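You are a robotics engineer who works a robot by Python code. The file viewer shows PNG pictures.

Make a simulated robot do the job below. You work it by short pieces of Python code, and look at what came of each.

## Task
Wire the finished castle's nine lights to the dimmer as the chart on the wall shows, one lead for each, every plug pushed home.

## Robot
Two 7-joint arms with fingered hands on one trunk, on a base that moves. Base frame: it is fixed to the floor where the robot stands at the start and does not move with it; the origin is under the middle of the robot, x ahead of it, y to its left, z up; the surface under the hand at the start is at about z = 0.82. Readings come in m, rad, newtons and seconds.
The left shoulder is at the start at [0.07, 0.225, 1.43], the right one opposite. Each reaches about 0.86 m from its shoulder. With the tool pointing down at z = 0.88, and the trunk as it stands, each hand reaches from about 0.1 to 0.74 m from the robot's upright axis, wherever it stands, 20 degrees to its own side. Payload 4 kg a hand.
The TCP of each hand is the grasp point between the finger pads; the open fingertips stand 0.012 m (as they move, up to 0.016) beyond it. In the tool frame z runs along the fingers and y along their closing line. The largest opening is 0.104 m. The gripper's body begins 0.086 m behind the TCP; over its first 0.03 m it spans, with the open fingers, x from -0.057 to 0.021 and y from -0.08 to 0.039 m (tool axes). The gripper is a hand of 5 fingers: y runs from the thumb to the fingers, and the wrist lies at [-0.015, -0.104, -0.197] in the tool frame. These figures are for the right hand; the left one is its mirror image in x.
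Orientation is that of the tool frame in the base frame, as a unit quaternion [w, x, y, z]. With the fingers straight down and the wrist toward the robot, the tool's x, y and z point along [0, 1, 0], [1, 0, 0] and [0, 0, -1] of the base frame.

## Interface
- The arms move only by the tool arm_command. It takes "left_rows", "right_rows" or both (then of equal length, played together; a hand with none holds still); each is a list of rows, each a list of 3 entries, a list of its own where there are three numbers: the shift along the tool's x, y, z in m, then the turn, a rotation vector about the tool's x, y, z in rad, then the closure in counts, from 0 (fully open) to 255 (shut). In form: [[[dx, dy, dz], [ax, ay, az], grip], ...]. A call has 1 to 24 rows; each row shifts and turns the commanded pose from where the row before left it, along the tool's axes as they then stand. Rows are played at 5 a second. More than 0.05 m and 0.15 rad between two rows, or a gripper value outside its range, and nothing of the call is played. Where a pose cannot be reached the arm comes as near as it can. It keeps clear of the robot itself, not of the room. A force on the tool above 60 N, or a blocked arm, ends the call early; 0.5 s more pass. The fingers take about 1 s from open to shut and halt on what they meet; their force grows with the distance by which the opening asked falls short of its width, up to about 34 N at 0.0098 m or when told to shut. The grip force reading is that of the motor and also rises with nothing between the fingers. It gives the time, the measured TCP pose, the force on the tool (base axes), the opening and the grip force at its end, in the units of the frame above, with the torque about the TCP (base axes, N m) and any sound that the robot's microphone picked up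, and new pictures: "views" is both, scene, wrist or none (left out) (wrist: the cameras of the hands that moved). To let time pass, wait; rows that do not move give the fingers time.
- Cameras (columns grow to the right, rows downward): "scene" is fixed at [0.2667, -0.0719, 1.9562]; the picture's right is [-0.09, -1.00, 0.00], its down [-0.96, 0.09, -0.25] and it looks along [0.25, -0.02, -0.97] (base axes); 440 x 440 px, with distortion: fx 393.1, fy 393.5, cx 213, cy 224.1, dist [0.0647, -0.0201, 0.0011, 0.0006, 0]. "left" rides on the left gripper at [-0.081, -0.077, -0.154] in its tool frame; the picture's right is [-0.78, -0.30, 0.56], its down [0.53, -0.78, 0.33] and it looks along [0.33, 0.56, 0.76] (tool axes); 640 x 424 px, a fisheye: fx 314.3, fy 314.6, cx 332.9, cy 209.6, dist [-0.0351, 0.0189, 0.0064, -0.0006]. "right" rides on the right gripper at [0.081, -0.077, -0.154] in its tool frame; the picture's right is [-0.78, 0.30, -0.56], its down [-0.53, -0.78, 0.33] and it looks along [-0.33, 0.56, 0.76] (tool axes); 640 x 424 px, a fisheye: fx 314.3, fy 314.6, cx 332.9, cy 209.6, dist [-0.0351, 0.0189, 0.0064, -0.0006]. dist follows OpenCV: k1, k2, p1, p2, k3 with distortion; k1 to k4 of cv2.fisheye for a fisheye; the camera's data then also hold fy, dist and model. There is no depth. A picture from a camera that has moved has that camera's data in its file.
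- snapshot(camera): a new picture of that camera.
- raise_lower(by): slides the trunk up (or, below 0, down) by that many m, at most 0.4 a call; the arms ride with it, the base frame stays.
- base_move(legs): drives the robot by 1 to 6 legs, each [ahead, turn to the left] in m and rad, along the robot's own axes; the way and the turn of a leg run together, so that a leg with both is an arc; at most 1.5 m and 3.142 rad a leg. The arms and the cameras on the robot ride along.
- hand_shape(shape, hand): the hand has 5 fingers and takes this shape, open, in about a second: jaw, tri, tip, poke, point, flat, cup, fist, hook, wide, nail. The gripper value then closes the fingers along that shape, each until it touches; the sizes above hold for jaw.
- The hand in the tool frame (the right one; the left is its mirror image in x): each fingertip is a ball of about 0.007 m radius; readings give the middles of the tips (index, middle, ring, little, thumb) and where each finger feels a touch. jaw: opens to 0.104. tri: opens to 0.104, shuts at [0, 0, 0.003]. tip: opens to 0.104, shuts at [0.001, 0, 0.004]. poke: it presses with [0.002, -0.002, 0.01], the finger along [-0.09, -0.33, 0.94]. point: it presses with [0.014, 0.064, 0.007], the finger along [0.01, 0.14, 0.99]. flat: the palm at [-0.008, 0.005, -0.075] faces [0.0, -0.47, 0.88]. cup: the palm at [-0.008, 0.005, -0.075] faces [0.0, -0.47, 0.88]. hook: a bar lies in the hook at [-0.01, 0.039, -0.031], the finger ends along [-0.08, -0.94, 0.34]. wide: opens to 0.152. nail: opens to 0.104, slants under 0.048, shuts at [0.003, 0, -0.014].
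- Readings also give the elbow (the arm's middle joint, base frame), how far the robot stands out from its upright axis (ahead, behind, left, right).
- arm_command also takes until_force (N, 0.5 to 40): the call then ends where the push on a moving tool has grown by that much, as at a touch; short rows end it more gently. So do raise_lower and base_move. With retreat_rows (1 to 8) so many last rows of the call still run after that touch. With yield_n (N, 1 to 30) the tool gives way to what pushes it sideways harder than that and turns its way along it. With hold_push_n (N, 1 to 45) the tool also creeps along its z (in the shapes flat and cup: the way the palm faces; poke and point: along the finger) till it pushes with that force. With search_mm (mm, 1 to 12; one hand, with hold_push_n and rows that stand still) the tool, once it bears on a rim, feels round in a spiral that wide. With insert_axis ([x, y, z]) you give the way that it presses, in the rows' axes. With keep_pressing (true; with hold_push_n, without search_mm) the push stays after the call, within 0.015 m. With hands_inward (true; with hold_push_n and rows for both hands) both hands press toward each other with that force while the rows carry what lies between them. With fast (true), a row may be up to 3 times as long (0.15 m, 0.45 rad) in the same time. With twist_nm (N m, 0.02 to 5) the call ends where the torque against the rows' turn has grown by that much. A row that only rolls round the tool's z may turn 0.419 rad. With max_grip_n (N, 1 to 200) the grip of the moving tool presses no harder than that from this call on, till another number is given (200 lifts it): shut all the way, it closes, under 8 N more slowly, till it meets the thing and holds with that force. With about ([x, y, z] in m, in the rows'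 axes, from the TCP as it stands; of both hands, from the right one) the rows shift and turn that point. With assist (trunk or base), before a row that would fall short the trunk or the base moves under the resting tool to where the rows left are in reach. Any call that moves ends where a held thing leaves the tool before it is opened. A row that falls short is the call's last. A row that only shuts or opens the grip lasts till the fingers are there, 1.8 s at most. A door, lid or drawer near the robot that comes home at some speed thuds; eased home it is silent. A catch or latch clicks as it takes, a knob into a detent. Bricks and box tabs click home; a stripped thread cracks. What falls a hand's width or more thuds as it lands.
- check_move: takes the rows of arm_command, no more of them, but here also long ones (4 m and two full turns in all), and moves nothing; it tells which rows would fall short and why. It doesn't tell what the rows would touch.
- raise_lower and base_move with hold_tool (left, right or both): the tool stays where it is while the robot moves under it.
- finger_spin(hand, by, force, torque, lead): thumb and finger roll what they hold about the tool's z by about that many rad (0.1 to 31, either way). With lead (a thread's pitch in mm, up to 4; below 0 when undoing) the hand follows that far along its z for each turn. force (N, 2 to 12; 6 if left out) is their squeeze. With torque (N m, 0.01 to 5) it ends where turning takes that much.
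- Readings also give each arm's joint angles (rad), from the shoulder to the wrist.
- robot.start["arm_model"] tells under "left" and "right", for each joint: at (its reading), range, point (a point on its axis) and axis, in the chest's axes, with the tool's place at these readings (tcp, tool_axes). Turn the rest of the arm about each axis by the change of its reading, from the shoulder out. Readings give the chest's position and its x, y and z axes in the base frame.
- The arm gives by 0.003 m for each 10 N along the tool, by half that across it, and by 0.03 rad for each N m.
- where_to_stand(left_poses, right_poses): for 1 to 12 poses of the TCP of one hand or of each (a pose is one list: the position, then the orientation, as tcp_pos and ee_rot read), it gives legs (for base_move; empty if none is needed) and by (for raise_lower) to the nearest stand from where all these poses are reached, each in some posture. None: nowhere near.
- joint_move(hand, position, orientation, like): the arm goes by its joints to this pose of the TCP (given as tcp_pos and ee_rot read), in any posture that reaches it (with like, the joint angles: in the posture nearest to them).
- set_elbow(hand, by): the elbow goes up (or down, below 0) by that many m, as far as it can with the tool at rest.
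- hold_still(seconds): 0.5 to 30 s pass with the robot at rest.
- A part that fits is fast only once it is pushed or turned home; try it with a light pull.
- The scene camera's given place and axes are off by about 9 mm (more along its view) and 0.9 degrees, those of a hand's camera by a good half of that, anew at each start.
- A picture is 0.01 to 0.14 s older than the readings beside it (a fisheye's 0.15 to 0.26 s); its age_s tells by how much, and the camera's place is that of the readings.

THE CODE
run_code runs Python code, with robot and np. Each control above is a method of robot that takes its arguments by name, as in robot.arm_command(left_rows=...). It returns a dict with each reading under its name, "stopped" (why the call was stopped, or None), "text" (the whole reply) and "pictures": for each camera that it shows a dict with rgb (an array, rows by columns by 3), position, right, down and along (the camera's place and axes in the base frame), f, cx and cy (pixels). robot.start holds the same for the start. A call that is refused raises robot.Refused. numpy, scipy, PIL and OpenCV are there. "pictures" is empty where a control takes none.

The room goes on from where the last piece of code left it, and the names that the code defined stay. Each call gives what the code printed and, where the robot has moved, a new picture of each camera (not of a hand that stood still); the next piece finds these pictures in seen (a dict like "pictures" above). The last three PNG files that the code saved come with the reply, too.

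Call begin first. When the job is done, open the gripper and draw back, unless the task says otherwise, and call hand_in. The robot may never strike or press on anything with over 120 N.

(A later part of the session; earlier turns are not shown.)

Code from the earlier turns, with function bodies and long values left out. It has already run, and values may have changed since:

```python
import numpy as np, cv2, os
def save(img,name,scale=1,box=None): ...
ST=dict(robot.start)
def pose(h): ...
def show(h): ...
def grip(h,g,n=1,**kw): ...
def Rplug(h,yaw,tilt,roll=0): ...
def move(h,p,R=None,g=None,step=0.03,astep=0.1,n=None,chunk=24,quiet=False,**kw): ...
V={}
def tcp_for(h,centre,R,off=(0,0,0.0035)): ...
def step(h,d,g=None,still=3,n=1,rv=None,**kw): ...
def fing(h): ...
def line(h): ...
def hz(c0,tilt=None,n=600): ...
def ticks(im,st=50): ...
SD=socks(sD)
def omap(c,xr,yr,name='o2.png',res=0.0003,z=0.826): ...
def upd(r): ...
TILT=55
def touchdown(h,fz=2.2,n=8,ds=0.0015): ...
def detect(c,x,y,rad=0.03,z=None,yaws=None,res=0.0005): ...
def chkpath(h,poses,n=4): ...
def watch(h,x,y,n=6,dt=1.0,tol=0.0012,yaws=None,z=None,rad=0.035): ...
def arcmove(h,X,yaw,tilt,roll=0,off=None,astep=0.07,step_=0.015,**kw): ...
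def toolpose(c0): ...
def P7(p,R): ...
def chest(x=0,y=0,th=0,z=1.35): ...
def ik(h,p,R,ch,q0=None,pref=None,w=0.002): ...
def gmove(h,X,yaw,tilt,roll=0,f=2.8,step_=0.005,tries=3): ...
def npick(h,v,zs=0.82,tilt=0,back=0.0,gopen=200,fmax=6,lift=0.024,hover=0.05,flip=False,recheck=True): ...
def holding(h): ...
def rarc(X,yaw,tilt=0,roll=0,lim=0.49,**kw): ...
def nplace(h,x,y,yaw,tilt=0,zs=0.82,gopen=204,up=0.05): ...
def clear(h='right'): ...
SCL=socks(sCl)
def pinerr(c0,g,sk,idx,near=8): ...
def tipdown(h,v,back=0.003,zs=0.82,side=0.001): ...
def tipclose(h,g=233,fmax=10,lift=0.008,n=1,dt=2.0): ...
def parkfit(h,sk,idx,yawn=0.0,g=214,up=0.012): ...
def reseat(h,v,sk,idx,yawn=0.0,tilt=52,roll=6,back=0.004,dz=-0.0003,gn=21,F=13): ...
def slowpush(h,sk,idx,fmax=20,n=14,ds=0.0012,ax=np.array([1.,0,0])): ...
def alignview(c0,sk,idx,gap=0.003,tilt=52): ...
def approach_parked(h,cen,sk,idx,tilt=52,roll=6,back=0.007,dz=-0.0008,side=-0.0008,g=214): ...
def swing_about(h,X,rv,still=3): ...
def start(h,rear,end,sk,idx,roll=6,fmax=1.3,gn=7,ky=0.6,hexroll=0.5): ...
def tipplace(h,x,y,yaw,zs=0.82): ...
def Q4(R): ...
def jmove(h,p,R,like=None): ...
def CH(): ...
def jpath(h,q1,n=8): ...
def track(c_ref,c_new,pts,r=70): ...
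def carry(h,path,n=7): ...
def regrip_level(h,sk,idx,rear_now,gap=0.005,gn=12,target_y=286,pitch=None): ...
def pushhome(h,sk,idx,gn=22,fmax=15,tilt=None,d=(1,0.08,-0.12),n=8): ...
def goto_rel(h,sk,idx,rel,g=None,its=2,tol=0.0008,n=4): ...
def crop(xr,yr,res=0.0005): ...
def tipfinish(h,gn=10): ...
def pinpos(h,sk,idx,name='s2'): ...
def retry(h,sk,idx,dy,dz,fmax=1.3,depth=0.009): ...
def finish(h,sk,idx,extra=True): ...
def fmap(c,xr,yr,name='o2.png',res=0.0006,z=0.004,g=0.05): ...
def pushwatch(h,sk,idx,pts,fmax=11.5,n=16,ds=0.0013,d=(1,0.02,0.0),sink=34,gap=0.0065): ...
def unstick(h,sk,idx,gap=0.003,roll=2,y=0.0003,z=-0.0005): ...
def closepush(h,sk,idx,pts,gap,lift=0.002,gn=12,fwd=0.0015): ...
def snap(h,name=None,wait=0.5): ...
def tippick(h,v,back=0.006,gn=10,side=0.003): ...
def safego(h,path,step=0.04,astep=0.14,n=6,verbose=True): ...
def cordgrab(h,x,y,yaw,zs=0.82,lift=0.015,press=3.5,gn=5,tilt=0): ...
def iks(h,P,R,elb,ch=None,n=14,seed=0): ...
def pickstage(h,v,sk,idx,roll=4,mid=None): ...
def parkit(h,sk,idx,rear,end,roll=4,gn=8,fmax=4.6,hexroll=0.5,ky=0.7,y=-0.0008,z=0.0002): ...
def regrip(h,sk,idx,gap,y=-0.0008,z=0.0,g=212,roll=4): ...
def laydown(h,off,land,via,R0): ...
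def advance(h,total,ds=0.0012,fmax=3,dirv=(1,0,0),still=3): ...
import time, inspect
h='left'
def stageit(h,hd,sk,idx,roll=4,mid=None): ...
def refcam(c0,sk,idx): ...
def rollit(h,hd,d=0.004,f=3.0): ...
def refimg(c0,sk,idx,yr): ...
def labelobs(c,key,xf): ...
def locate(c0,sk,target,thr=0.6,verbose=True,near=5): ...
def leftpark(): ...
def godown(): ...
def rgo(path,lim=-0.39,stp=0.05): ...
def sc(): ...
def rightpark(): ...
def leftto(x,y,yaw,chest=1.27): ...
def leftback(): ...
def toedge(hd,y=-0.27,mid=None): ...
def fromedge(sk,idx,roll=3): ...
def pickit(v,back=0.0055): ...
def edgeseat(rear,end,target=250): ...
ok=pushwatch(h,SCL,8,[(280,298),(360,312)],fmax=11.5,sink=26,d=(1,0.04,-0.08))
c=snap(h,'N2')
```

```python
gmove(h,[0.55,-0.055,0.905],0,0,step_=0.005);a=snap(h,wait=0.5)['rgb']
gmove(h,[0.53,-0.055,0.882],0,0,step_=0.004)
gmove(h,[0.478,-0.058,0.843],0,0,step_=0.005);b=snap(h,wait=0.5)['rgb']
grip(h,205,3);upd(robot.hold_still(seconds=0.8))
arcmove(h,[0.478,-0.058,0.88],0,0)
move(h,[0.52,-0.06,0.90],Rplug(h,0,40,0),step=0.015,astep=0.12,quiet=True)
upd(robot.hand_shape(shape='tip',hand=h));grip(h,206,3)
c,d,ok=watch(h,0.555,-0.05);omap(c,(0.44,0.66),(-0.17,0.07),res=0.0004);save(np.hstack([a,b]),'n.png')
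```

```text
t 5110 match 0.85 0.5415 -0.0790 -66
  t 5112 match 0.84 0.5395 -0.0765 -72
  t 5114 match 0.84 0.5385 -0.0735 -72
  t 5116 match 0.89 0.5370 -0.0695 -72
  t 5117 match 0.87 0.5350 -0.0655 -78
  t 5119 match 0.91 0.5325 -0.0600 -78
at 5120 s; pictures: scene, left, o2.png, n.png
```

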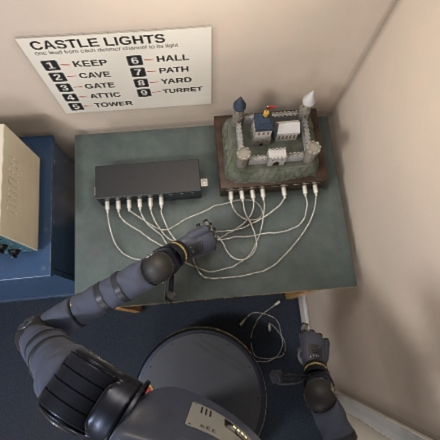

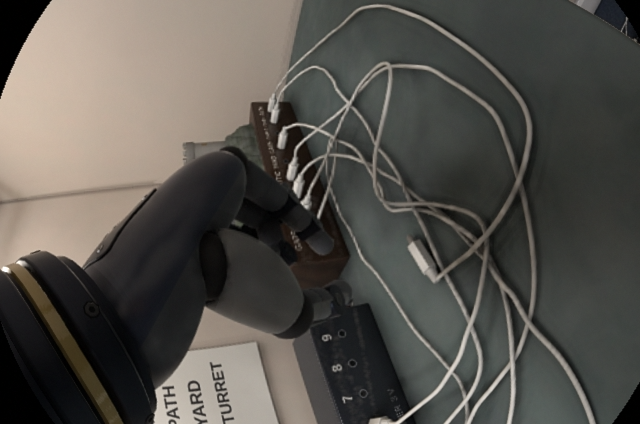

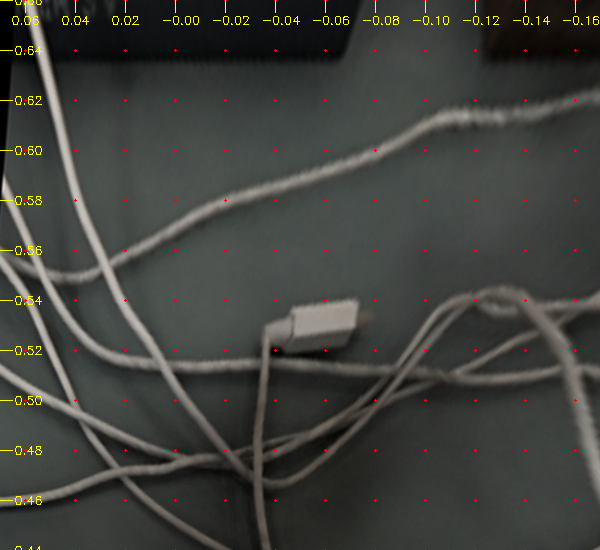

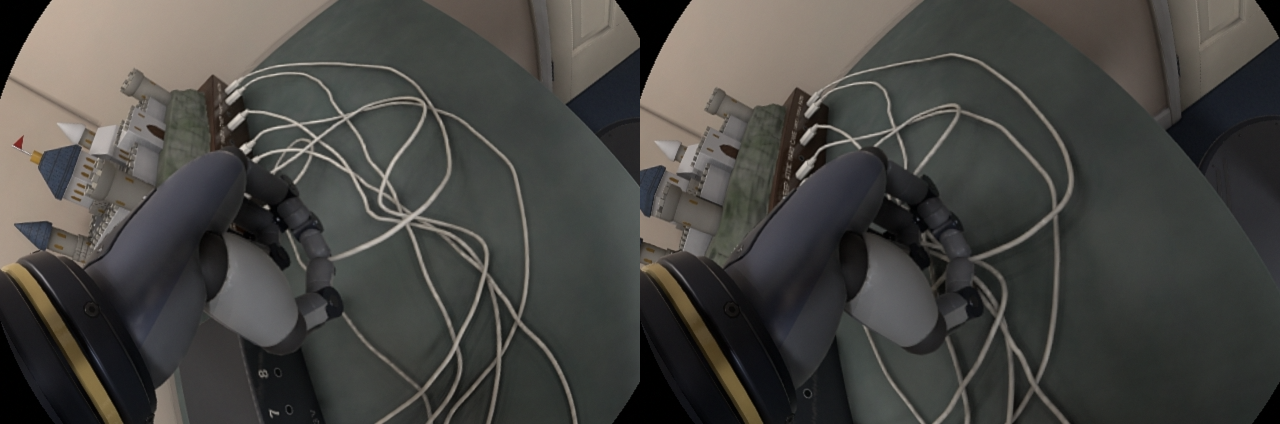

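```python
clear(h);print(ST[h+'_joint angles'])
c,d,ok=watch(h,0.53,-0.05,n=8,dt=2.0);omap(c,(0.44,0.66),(-0.14,0.10),res=0.0004)
```

```text
left elbow [0.2833, 0.3243, 1.0085] wrist [0.405 0.043 1.06 ] cam [0.359 0.016 0.965] tcp [ 0.52  -0.061  0.899]
[-0.175, 0.674, -0.25, 2.229, 0.279, -0.929, -0.548]
  t 5123 match 0.84 0.5275 -0.0470 -84
  t 5125 match 0.85 0.5265 -0.0425 -84
  t 5128 match 0.90 0.5265 -0.0420 -84
at 5129 s; pictures: scene, o2.png
```

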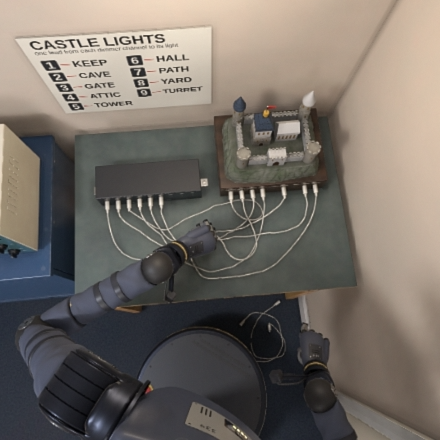

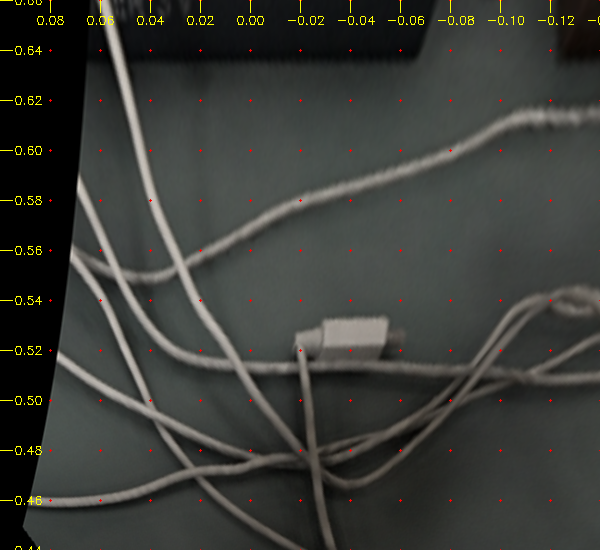

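```python
path=[([0.50,-0.05,0.92],Rplug(h,-40,15,0)),([0.523,-0.04,0.87],Rplug(h,-84,0,0))]
print(chkpath(h,path+[([0.523,-0.04,0.83],Rplug(h,-84,0,0))],n=6)[:200])
grip(h,200,2);ok=safego(h,path,step=0.02,astep=0.1)
c=snap(h,'N1');d=detect(c,0.525,-0.042,0.02);print(d);omap(c,(0.46,0.60),(-0.11,0.03),res=0.0003)
```

```text
every row is in reach
left fingertips at the last pose, as now bent (base frame): [[0.506, -0.042, 0.825], [0.527, -0.048, 0.876], [0.532, -0.064, 0.886], [0.534, -0.076, 0.892], [0.54, -0.038, 0.826]
   left elbow [0.3969, 0.3296, 1.0909] wrist [0.539 0.054 1.113] cam [0.458 0.086 1.047] tcp [ 0.499 -0.05   0.919]
   left elbow [0.4533, 0.2141, 1.085] wrist [ 0.629 -0.044  1.066] cam [0.592 0.049 1.023] tcp [ 0.524 -0.04   0.87 ]
(0.834339439868927, np.float64(0.521), np.float64(-0.0425), -90)
at 5139 s; pictures: scene, left, o2.png
```

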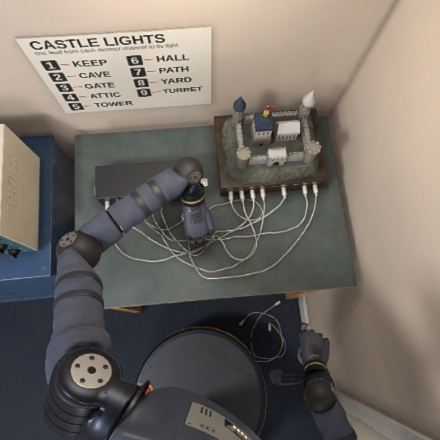

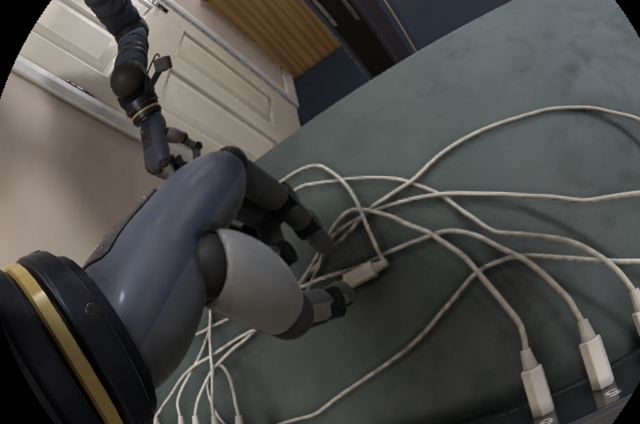

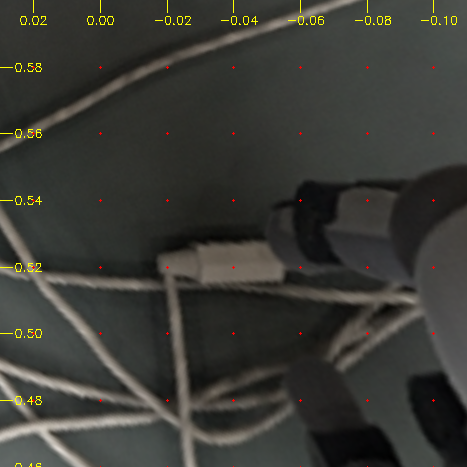

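```python
R=Rplug(h,-88,0,0)
move(h,[0.5215,-0.040,0.845],R,step=0.008,quiet=True)
move(h,[0.5215,-0.040,0.8335],R,step=0.003,quiet=True,until_force=3)
touchdown(h,1.2,n=6,ds=0.001);a=snap(h,wait=0)['rgb'][170:380,220:430]
grip(h,226,2,max_grip_n=6);grip(h,245,2);line(h);fing(h);b=snap(h,wait=0)['rgb'][170:380,220:430]
step(h,[0,0,0.015],n=5,still=3);line(h);fing(h);c=snap(h,wait=0.5)['rgb'][170:380,220:430]
save(np.hstack([a,b,c]),'n.png',2.5)
```

```text
p [ 0.5237 -0.0389  0.8327] F [0.03, 0.32, 0.16] T [-0.02, 0.0, 0.01] w 0.0216 gf 0.1 
  p [ 0.5224 -0.0398  0.8318] F [0.01, -0.23, 1.91] T [0.01, 0.05, -0.02] w 0.023 gf 0.1 
  tips [ 0.5045 -0.0404  0.8276] [ 0.5418 -0.039   0.8291] [[-0.0032, 0.0203, 0.012], None, None, None, None]
  p [ 0.5224 -0.0404  0.8322] F [0.18, -0.4, 0.66] T [0.0, 0.01, -0.01] w 0.0125 gf 6.3 
  w 0.0125 gf 6.3 idx [-0.0012, 0.0103, 0.0038] th [-0.0005, -0.0112, 0.002] touch [[-0.0004, 0.007, 0.0016], None, None, None, [-0.0003, -0.005, -0.0001]] F [0.18, -0.4, 0.66]
  p [ 0.524  -0.039   0.8464] F [0.11, 0.08, -0.31] T [0.02, -0.02, -0.04] w 0.0125 gf 6.0 
  w 0.0125 gf 6.0 idx [-0.0021, 0.0101, 0.0032] th [-0.0005, -0.0112, 0.002] touch [[-0.0015, 0.0057, 0.0007], None, None, None, [-0.0004, -0.005, -0.0004]] F [0.11, 0.08, -0.31]
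at 5153 s; pictures: scene, left, n.png
```

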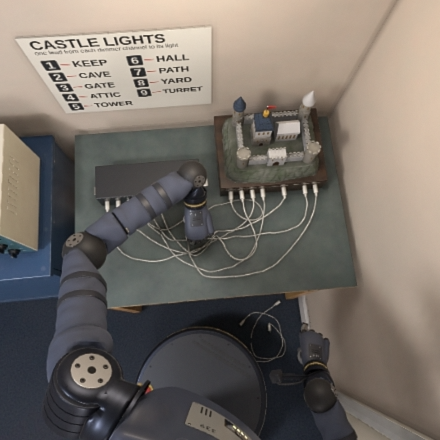

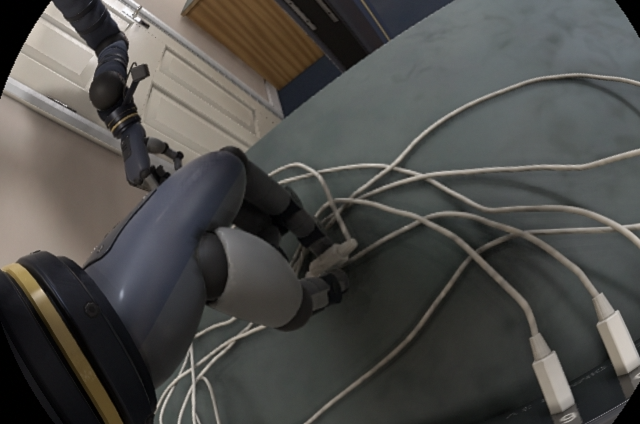

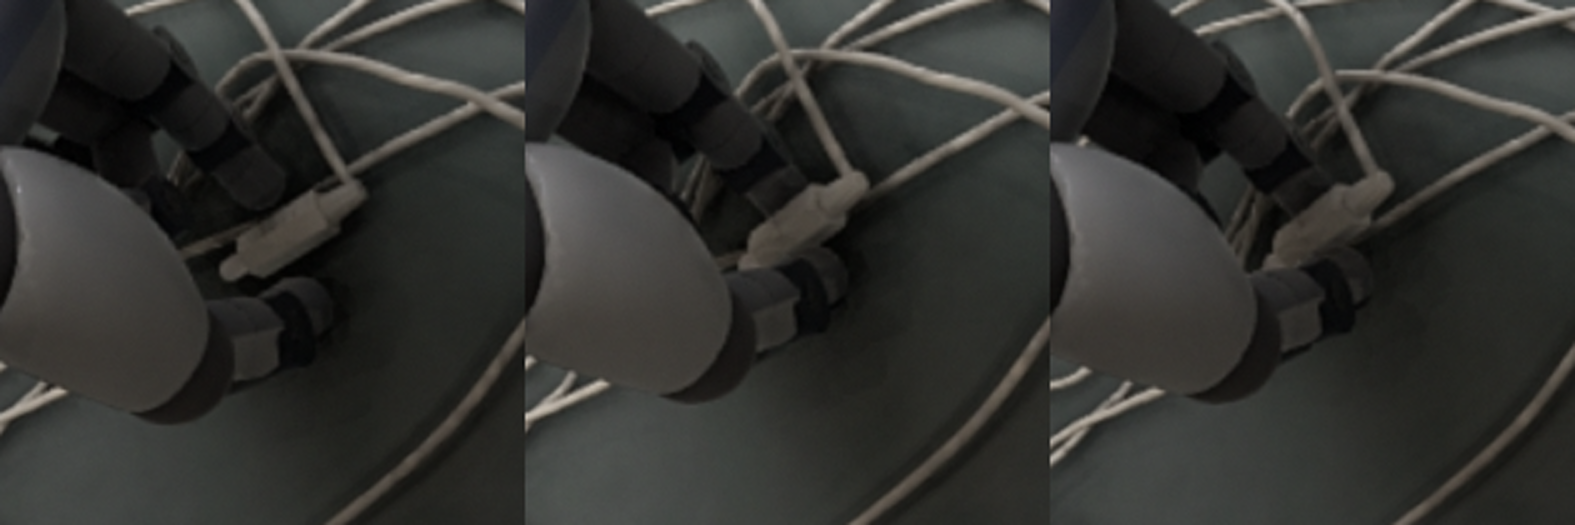

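```python
move(h,pose(h)[0]+[0,0,0.012],step=0.006,quiet=True)
move(h,[0.55,-0.045,0.858],Rplug(h,-5,0,0),step=0.01,astep=0.1,quiet=True);print(holding(h));clear(h)
move(h,[0.548,-0.045,0.8345],step=0.004,quiet=True,until_force=3)
touchdown(h,0.8,n=5,ds=0.001);a=snap(h,wait=0)['rgb'][170:380,220:430]
grip(h,208,3,max_grip_n=10);b=snap(h,wait=0)['rgb'][170:380,220:430]
X=np.array([0.544,-0.0445,0.8295])
for t in (17,35,TILT):
    R=Rplug(h,-5,t,0);move(h,tcp_for(h,X,R),R,step=0.004,astep=0.1,quiet=True)
    if ST['stopped'] or ST['short']: break
clear(h);touchdown(h,1.5,n=5,ds=0.001)
c=snap(h,'pre',wait=0);save(ticks(hz(c)[0]),'z.png');save(np.hstack([a,b]),'n.png',2.5)
```

```text
True
   left elbow [0.4006, 0.3123, 1.0862] wrist [0.575 0.056 1.055] cam [0.477 0.038 1.012] tcp [ 0.551 -0.046  0.858]
  p [ 0.5464 -0.0447  0.8324] F [0.0, 0.06, -0.24] T [0.0, 0.02, 0.01] w 0.0125 gf 6.0 
  p [ 0.5463 -0.0445  0.8315] F [0.06, -0.51, -0.28] T [0.02, 0.0, -0.03] w 0.0125 gf 5.8 
  p [ 0.5463 -0.0447  0.8313] F [-0.16, -0.27, 2.08] T [-0.02, 0.03, -0.01] w 0.0125 gf 6.2 
  tips [ 0.5433 -0.0546  0.8281] [ 0.5468 -0.0335  0.8293] [[-0.0016, 0.0079, 0.0052], None, None, None, [-0.0002, -0.0049, 0.0]]
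   left elbow [0.2497, 0.3401, 1.0129] wrist [0.399 0.074 0.957] cam [0.377 0.049 0.854] tcp [ 0.542 -0.043  0.832]
  p [ 0.5411 -0.0444  0.83  ] F [0.1, 0.3, -0.11] T [-0.01, 0.0, 0.01] w 0.021 gf 0.1 
  p [ 0.5409 -0.0445  0.8295] F [-0.06, 0.08, 1.52] T [-0.03, 0.01, -0.02] w 0.0203 gf 2.8 
  tips [ 0.5417 -0.0605  0.8272] [ 0.5439 -0.0299  0.8284] [[-0.0028, 0.0175, 0.0116], None, None, None, None]
at 5175 s; pictures: scene, left, z.png, n.png
```

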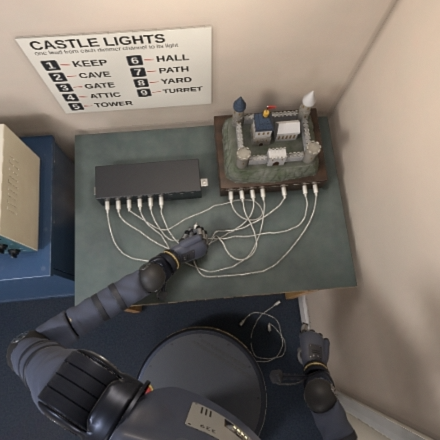

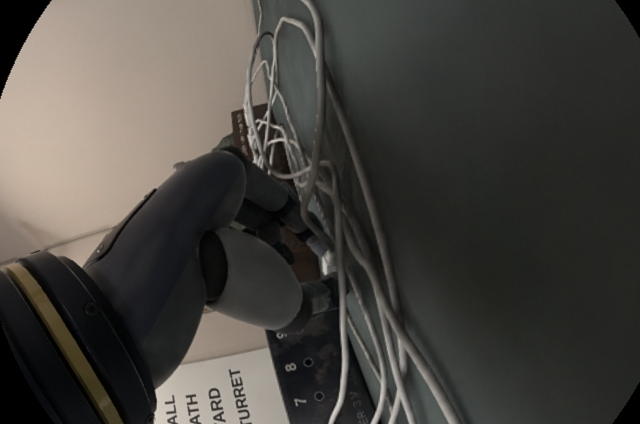

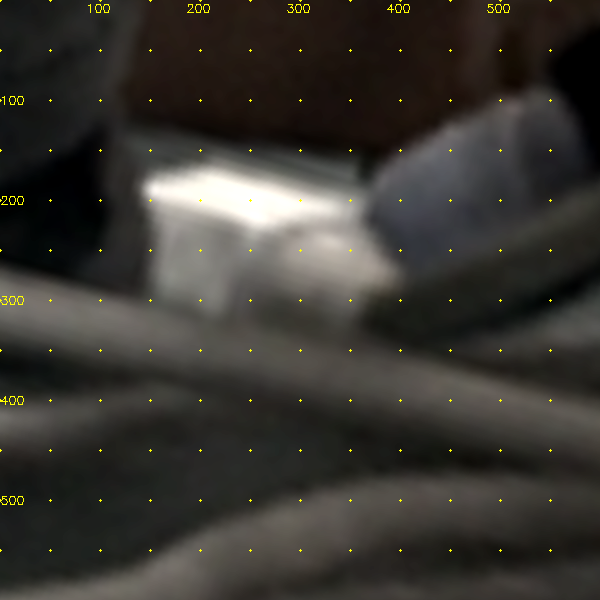

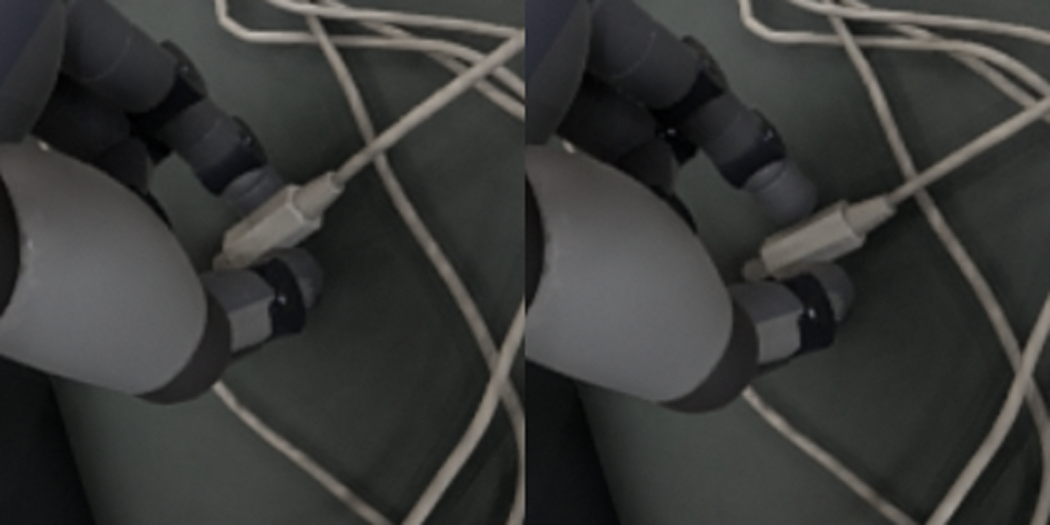

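```python
ok=tipfinish(h,10);print(ok)
if ok:
    grip(h,255,2);print(stageit(h,-5,SD,6,roll=4));show(h)
```

```text
p [ 0.5418 -0.0433  0.8296] F [0.19, -0.45, 2.44] T [-0.02, -0.02, 0.01] w 0.0147 gf 10.1 
  p [ 0.5422 -0.0437  0.8372] F [0.13, 0.13, 0.08] T [-0.01, -0.01, 0.02] w 0.0129 gf 4.0 
  w 0.0129 gf 4.0 idx [-0.0012, 0.0122, 0.0027] th [-0.0002, -0.0112, 0.002] touch [[-0.0015, 0.0058, 0.0027], None, None, None, [-0.0017, -0.0054, 0.0033]] F [0.13, 0.13, 0.08]
True
  w 0.0147 gf 4.1 idx [-0.0011, 0.0118, 0.0031] th [0.0001, -0.0121, 0.0021] touch [[-0.001, 0.0062, 0.0035], None, None, None, [-0.0008, -0.0061, 0.0031]] F [-0.1, -0.34, -0.13]
[-0.367, 0.838, -0.159, 2.079, 0.028, -0.548, -0.459]
   left elbow [0.2762, 0.3757, 1.0554] wrist [0.43  0.112 1.007] cam [0.411 0.092 0.902] tcp [0.583 0.017 0.876]
True
left t=5189.0 p [0.5834 0.0171 0.876 ] F [ 0.4 -2.1  0.2] w 0.0143 gf 4.1 elb [0.2762 0.3757 1.0554] out [0.486, 0.27, 0.549, 0.509] stop None
at 5190 s; pictures: scene, left, n.png, z.png
```

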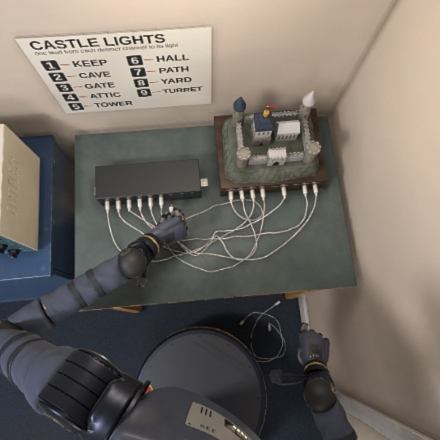

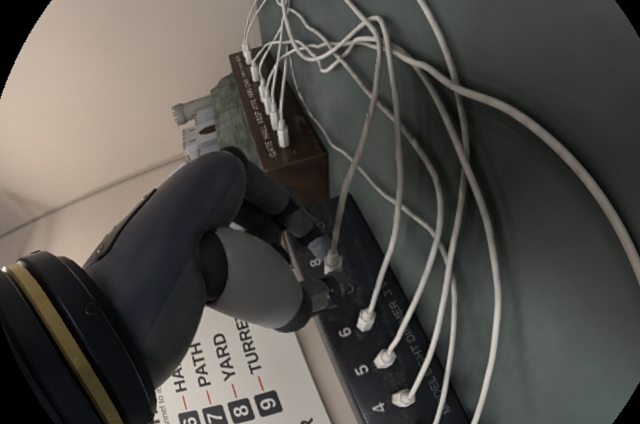

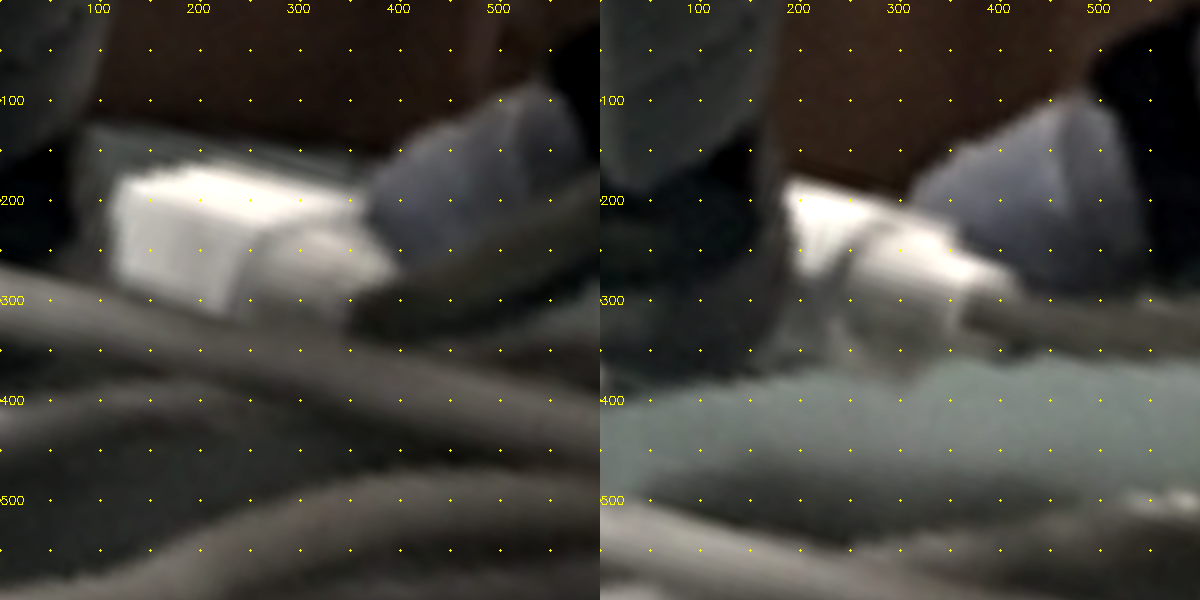

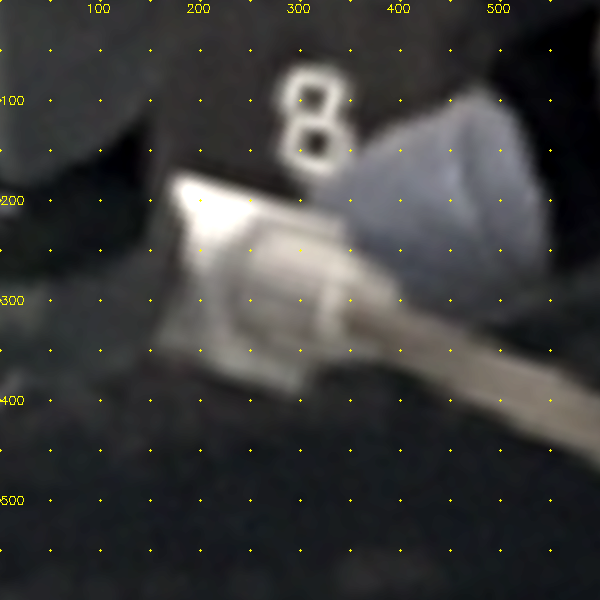

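```python
path=[([0.52,-0.06,0.89],Rplug(h,-10,TILT,3)),([0.41,-0.22,0.88],Rplug(h,-50,TILT,4)),([0.3472,-0.25,0.842],Rplug(h,-80,TILT,7.3))]
print(carry(h,path));clear(h)
c=snap(h,wait=0);omap(c,(0.30,0.40),(-0.31,-0.16),res=0.00025,z=0.82)
```

```text
w 0.0069 gf 4.8 idx [-0.0016, 0.0118, 0.0042] th [0.0005, -0.0109, 0.0032] touch [[-0.0014, 0.0061, 0.0041], None, None, None, [-0.0009, -0.005, 0.0038]] F [0.13, 0.01, 0.1]
[0.956, 0.716, -1.749, 1.794, 1.84, -0.239, -2.281]
True
   left elbow [0.4754, 0.1887, 1.1158] wrist [ 0.408 -0.084  0.979] cam [ 0.391 -0.066  0.873] tcp [ 0.347 -0.249  0.841]
at 5201 s; pictures: scene, left, z.png, o2.png
```

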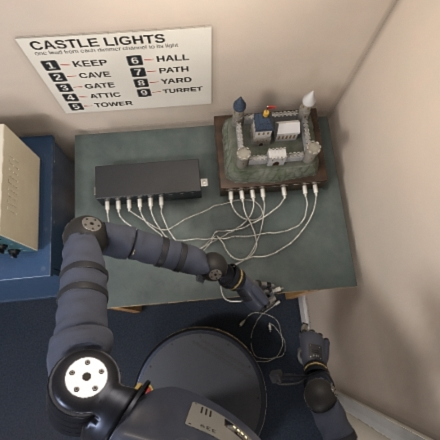

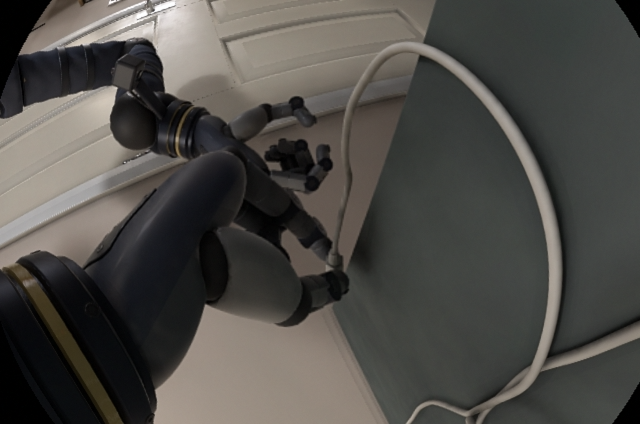

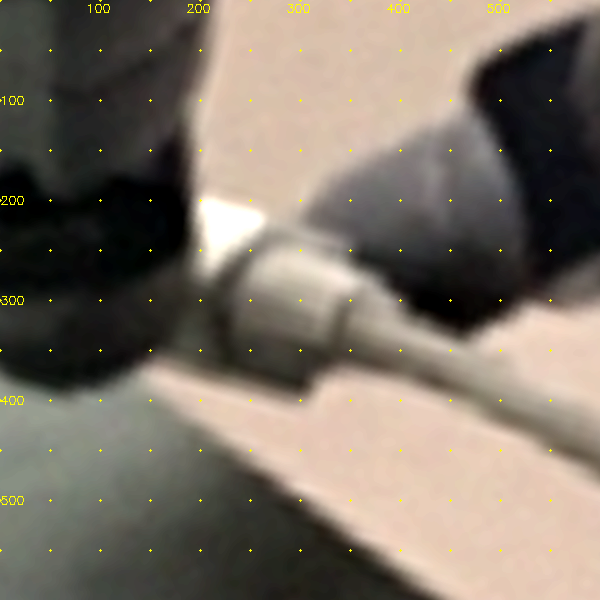

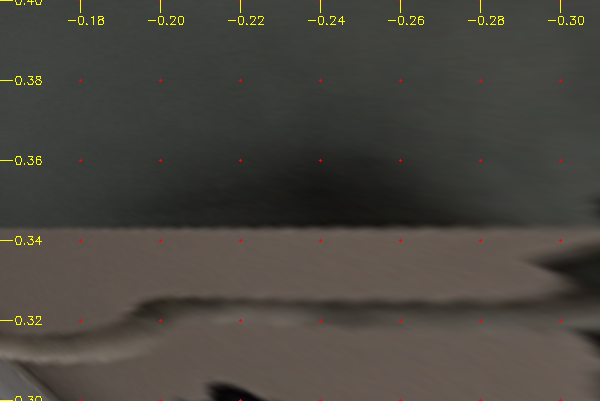

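```python
print(edgeseat((282,305),(360,325),target=252));show(h)
```

```text
p [ 0.3469 -0.2484  0.8324] F [0.03, -0.02, -0.33] T [0.03, 0.02, -0.01] w 0.0081 gf 4.2 
  p [ 0.3458 -0.2492  0.8322] F [0.17, 0.36, 0.23] T [-0.01, -0.01, 0.03] w 0.0086 gf 5.1 
  p [ 0.3448 -0.2488  0.8303] F [-0.1, -0.26, -0.19] T [-0.01, -0.04, -0.01] w 0.0086 gf 4.6 
  p [ 0.3457 -0.2503  0.8302] F [0.27, 0.0, 1.58] T [0.02, -0.01, -0.01] w 0.0092 gf 4.8 
  tips [ 0.335  -0.2547  0.825 ] [ 0.3578 -0.2503  0.8292] [[-0.0008, 0.0068, 0.0043], None, None, None, [0.0001, -0.0053, 0.0039]]
  track [(1, -11, 0.95), (12, -11, 0.94)]
  rear [283 294]
  p [ 0.3454 -0.2493  0.8288] F [-0.21, 0.1, 1.62] T [-0.01, 0.0, -0.01] w 0.0078 gf 0.9 
  track [(-7, -14, 0.98), (-18, -16, 0.95)]
  rear [276 280]
  p [ 0.3465 -0.2493  0.8292] F [0.27, -0.2, 2.17] T [-0.01, 0.04, 0.0] w 0.0078 gf 1.6 
  track [(-1, -8, 0.98), (0, -12, 0.98)]
  rear [275 272]
  p [ 0.3458 -0.2501  0.8288] F [0.48, 0.95, 2.32] T [0.02, -0.03, -0.01] w 0.0078 gf 1.2 
  track [(-2, -11, 0.96), (-5, -9, 0.96)]
  rear [273 261]
  p [ 0.345  -0.2484  0.8285] F [0.37, 0.5, 2.11] T [-0.01, 0.02, 0.01] w 0.0078 gf 1.3 
  track [(0, -12, 0.98), (-2, -12, 0.98)]
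  rear [273 249]
  w 0.0078 gf 1.3 idx [-0.0012, 0.0116, 0.0038] th [0.0004, -0.0112, 0.0031] touch [[-0.0001, 0.006, 0.0043], None, None, None, [-0.0001, -0.0066, 0.0035]] F [0.37, 0.5, 2.11]
  p [ 0.3584 -0.2505  0.8373] F None T [-0.03, -0.01, 0.01] w 0.0092 gf 3.1 
  w 0.0082 gf 4.5 idx [-0.0007, 0.0106, 0.0041] th [-0.0004, -0.0112, 0.0029] touch [[-0.0007, 0.0058, 0.0039], None, None, None, [-0.0006, -0.0045, 0.003]] F [0.27, 0.24, 0.13]
True
left t=5224.6 p [ 0.3871 -0.2492  0.8419] F [ 0.1  0.4 -0.2] w 0.0082 gf 4.5 elb [0.469  0.1994 1.1038] out [0.482, 0.27, 0.5, 0.51] stop None
at 5225 s; pictures: scene, left, n.png
```

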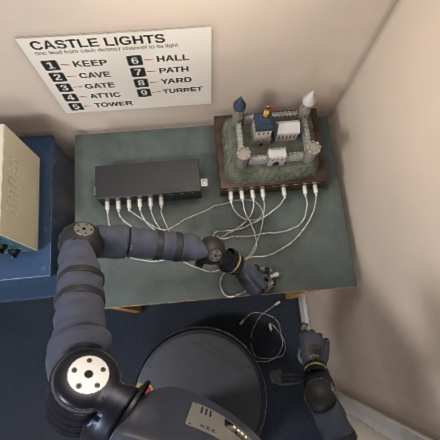

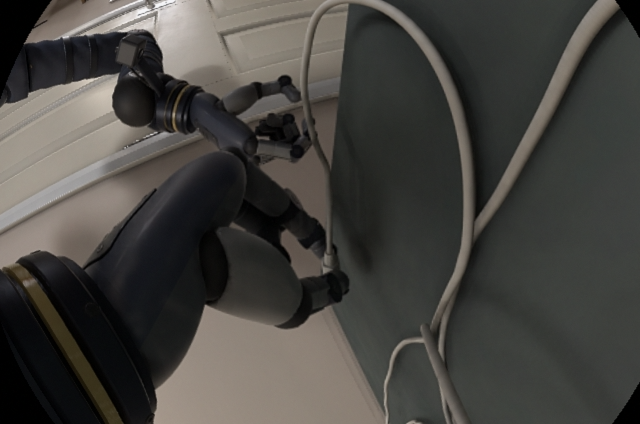

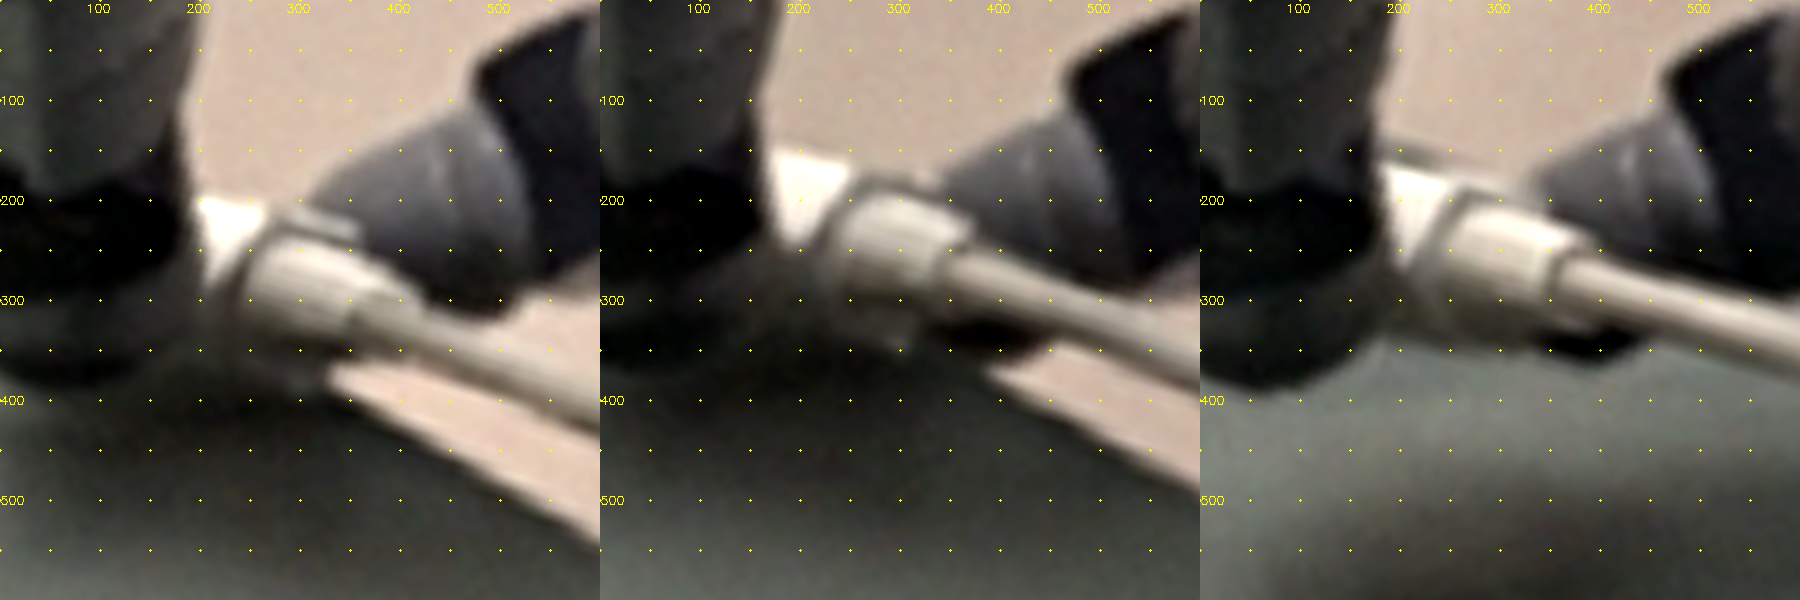

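```python
ref0=V['held']
path=[([0.43,-0.20,0.885],Rplug(h,-45,TILT,5)),([0.51,-0.07,0.895],Rplug(h,-10,TILT,4)),(SD[6]+[-0.058,0,0.010],Rplug(h,0,TILT,4))]
ok=carry(h,path);clear(h)
if ok and np.linalg.norm(pose(h)[0]-path[-1][0])<0.006:
    pts=track(ref0,V['held'],[(288,265),(372,280)],r=40)
    res=start(h,tuple(pts[0]),tuple(pts[1]),SD,6,roll=4,gn=11,hexroll=0.15,ky=0.7);q,c=pinpos(h,SD,6);print(res,(q*1000).round(1));fing(h)
    save(alignview(c,SD,6,0.0065,TILT),'n.png');locate(c,SD,6,near=8)
```

```text
w 0.0077 gf 4.9 idx [-0.0007, 0.0106, 0.0041] th [-0.0004, -0.0112, 0.0029] touch [[-0.0004, 0.0067, 0.004], None, None, None, [-0.0013, -0.0053, 0.0032]] F [0.2, 0.04, 0.31]
[1.211, 1.257, -2.185, 2.066, 2.539, 0.836, -2.269]
   left elbow [0.4505, 0.3353, 1.218] wrist [0.429 0.112 1.003] cam [0.41  0.093 0.898] tcp [0.582 0.017 0.871]
  track [(-6, -1, 0.88), (21, 29, 0.86)]
  track [(2, 3, 0.94), (0, 0, 0.96)]
centre [10.5  0.2 -1.7] yaw,pitch [ 1.7 -2. ] pin [31.8  0.8 -2.5] axis above tips 1.6, centre ahead of tips 8.3
  track [(-3, -2, 0.96), (0, -2, 0.98)]
  err mm [2.8 0.5 0.3]
  p [0.6067 0.0164 0.8626] F [-0.01, 0.05, -0.46] T [0.0, 0.01, -0.01] w 0.0077 gf 5.0 
  p [0.6093 0.0176 0.8625] F [0.13, -0.11, -0.12] T [0.0, -0.02, -0.01] w 0.0077 gf 4.9 
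  p [0.6105 0.0171 0.8633] F [0.11, -0.39, -0.33] T [-0.04, 0.0, 0.04] w 0.0077 gf 4.9 
  p [0.6118 0.0165 0.8628] F [-0.78, -0.45, 0.19] T [0.01, 0.0, -0.04] w 0.0078 gf 4.9 
  p [0.6122 0.0168 0.8627] F [-1.37, -0.46, 0.27] T [0.02, 0.01, 0.01] w 0.0078 gf 5.1 
force pin past first touch (mm) [ 4.3 -0.1  0. ]
  ideal rear,end [[246.0, 269.0], [322.0, 282.0]] TCP-socket [-27.6  -1.6   1.4]
force [ 4.7 -1.2  0.1]
  w 0.0078 gf 5.1 idx [-0.001, 0.01, 0.004] th [-0.0017, -0.011, 0.0034] touch [[-0.0013, 0.006, 0.0041], None, None, None, [-0.0018, -0.0053, 0.0034]] F [-1.37, -0.46, 0.27]
  ideal rear,end [[273.0, 276.0], [352.0, 289.0]] TCP-socket [-27.2  -1.6   1.5]
  marks [('L3', 0.91), ('L4', 0.94), ('L6', 0.87)] shift [ 0.0037 -0.0018  0.5406] res 0.5
at 5248 s; pictures: scene, left, f.png, z.png, n.png
```

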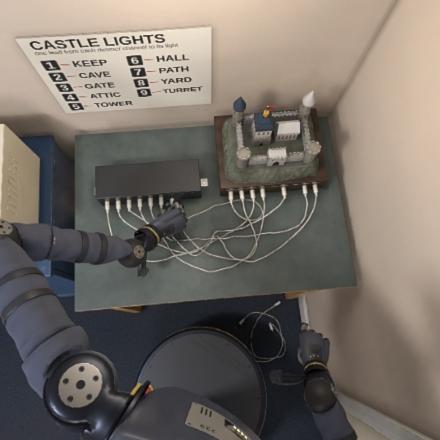

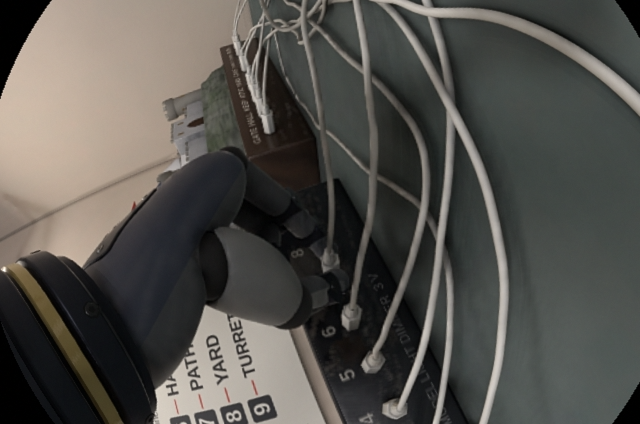

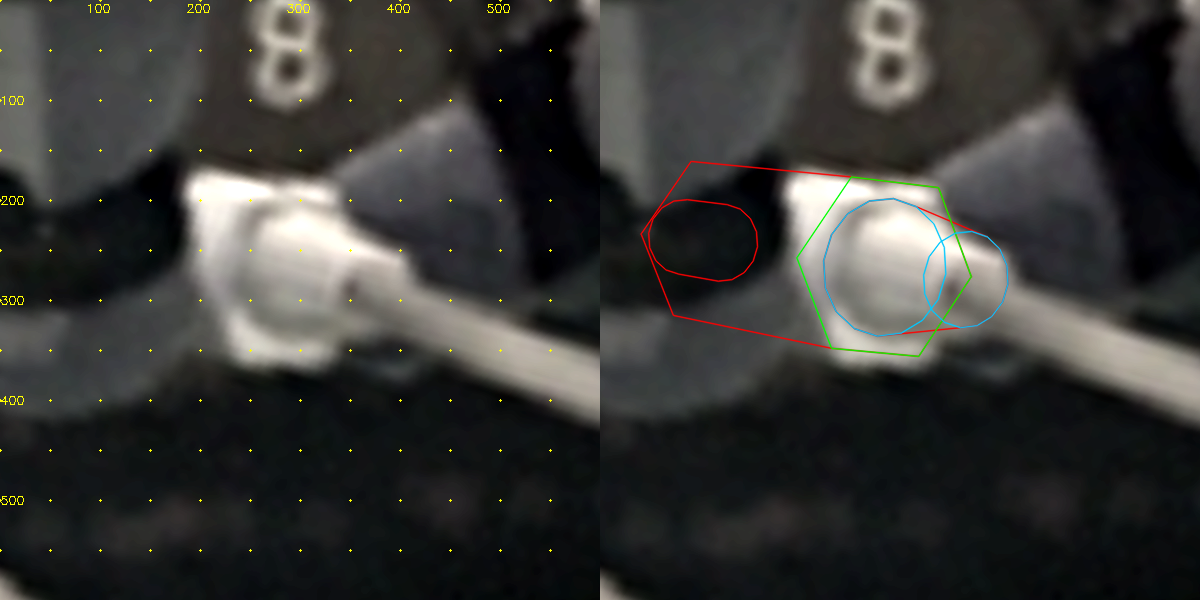

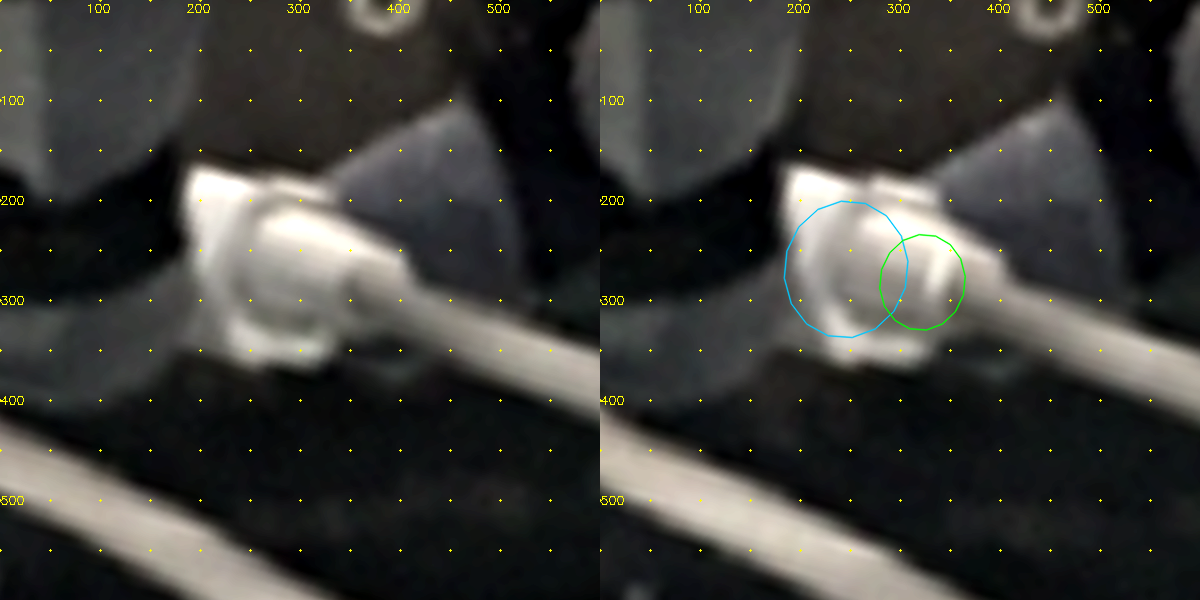

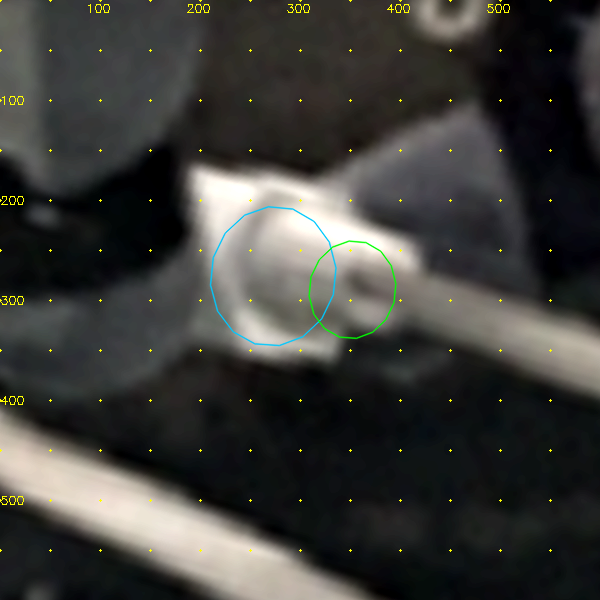

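```python
ok=pushwatch(h,SD,6,[(295,265),(378,278)],fmax=11.5,sink=28,d=(1,0.04,-0.03));fing(h)
if ok: finish(h,SD,6)
clear(h)
```

```text
ideal rear,end [[274.0, 273.0], [353.0, 286.0]] TCP-socket [-27.5  -1.4   1.4]
  p [0.6142 0.0166 0.8621] F [-2.48, -0.23, -0.02] T [0.02, 0.0, -0.04] w 0.0085 gf 8.6 
  track [(14, -4, 0.92), (29, 5, 0.93)]
  p [0.6141 0.0158 0.8631] F [-3.16, -0.42, -0.16] T [-0.01, 0.02, -0.01] w 0.0084 gf 11.3 
  track [(7, 2, 0.97), (9, 4, 0.98)]
  p [0.614  0.0161 0.8623] F [-3.51, 0.01, -0.04] T [0.01, 0.02, 0.01] w 0.0089 gf 11.1 
  track [(15, 5, 0.9), (29, 15, 0.91)]
  p [0.6151 0.0167 0.8634] F [-4.53, -0.95, -0.22] T [0.02, 0.0, 0.0] w 0.0089 gf 10.8 
  track [(14, -3, 0.9), (30, 4, 0.91)]
  p [0.6166 0.0159 0.8611] F [-5.5, -1.27, 0.18] T [0.0, 0.01, -0.02] w 0.009 gf 11.0 
  track [(13, 5, 0.94), (26, 10, 0.95)]
  p [0.6169 0.0158 0.8612] F [-6.77, -0.87, -0.22] T [-0.03, 0.0, 0.0] w 0.0089 gf 10.9 
  track [(15, 0, 0.92), (31, 6, 0.95)]
  p [0.6179 0.0161 0.8622] F [-7.06, -0.2, -0.11] T [0.0, 0.04, -0.02] w 0.0089 gf 10.4 
  track [(16, -2, 0.9), (35, 7, 0.94)]
  p [0.6195 0.0173 0.8622] F [-9.13, -0.04, -0.01] T [0.03, 0.04, 0.03] w 0.0088 gf 10.5 
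  track [(13, 1, 0.92), (26, 8, 0.97)]
!! heard: snap
  p [0.6202 0.0164 0.8625] F [-7.59, 0.29, 0.02] T [-0.02, 0.0, 0.02] w 0.0073 gf 10.4 
  ideal rear,end [[299.0, 270.0], [380.0, 283.0]] TCP-socket [-19.4  -0.5   1.2]
snap True
  w 0.0073 gf 10.4 idx [-0.0023, 0.0095, 0.0037] th [-0.0003, -0.0116, 0.0026] touch [[-0.0016, 0.0057, 0.0041], None, None, None, [-0.0013, -0.0042, 0.0027]] F [-7.59, 0.29, 0.02]
  p [0.6226 0.0169 0.8629] F [-8.27, 0.71, 0.34] T [-0.04, 0.02, 0.03] w 0.0073 gf 11.2 
  p [0.6205 0.0167 0.8626] F [0.27, -0.26, -0.44] T [-0.03, -0.01, 0.02] w 0.0091 gf 4.6 
  p [0.6198 0.0178 0.8627] F [3.31, -0.24, 0.22] T [-0.01, 0.0, 0.01] w 0.0066 gf 10.9 
  p [0.6195 0.017  0.8617] F [-0.11, -0.66, 0.22] T [0.02, 0.02, 0.02] w 0.0162 gf 0.1 
left t=5273.9 p [0.6149 0.0173 0.8937] F [0.1 0.2 0.1] w 0.0172 gf 0.1 elb [0.4448 0.3463 1.2279] out [0.516, 0.27, 0.612, 0.509] stop None
pull 3.31
   left elbow [0.4388, 0.3557, 1.2337] wrist [0.43  0.115 1.036] cam [0.413 0.096 0.931] tcp [0.586 0.018 0.909]
at 5276 s; pictures: scene, left, n.png, z.png
```

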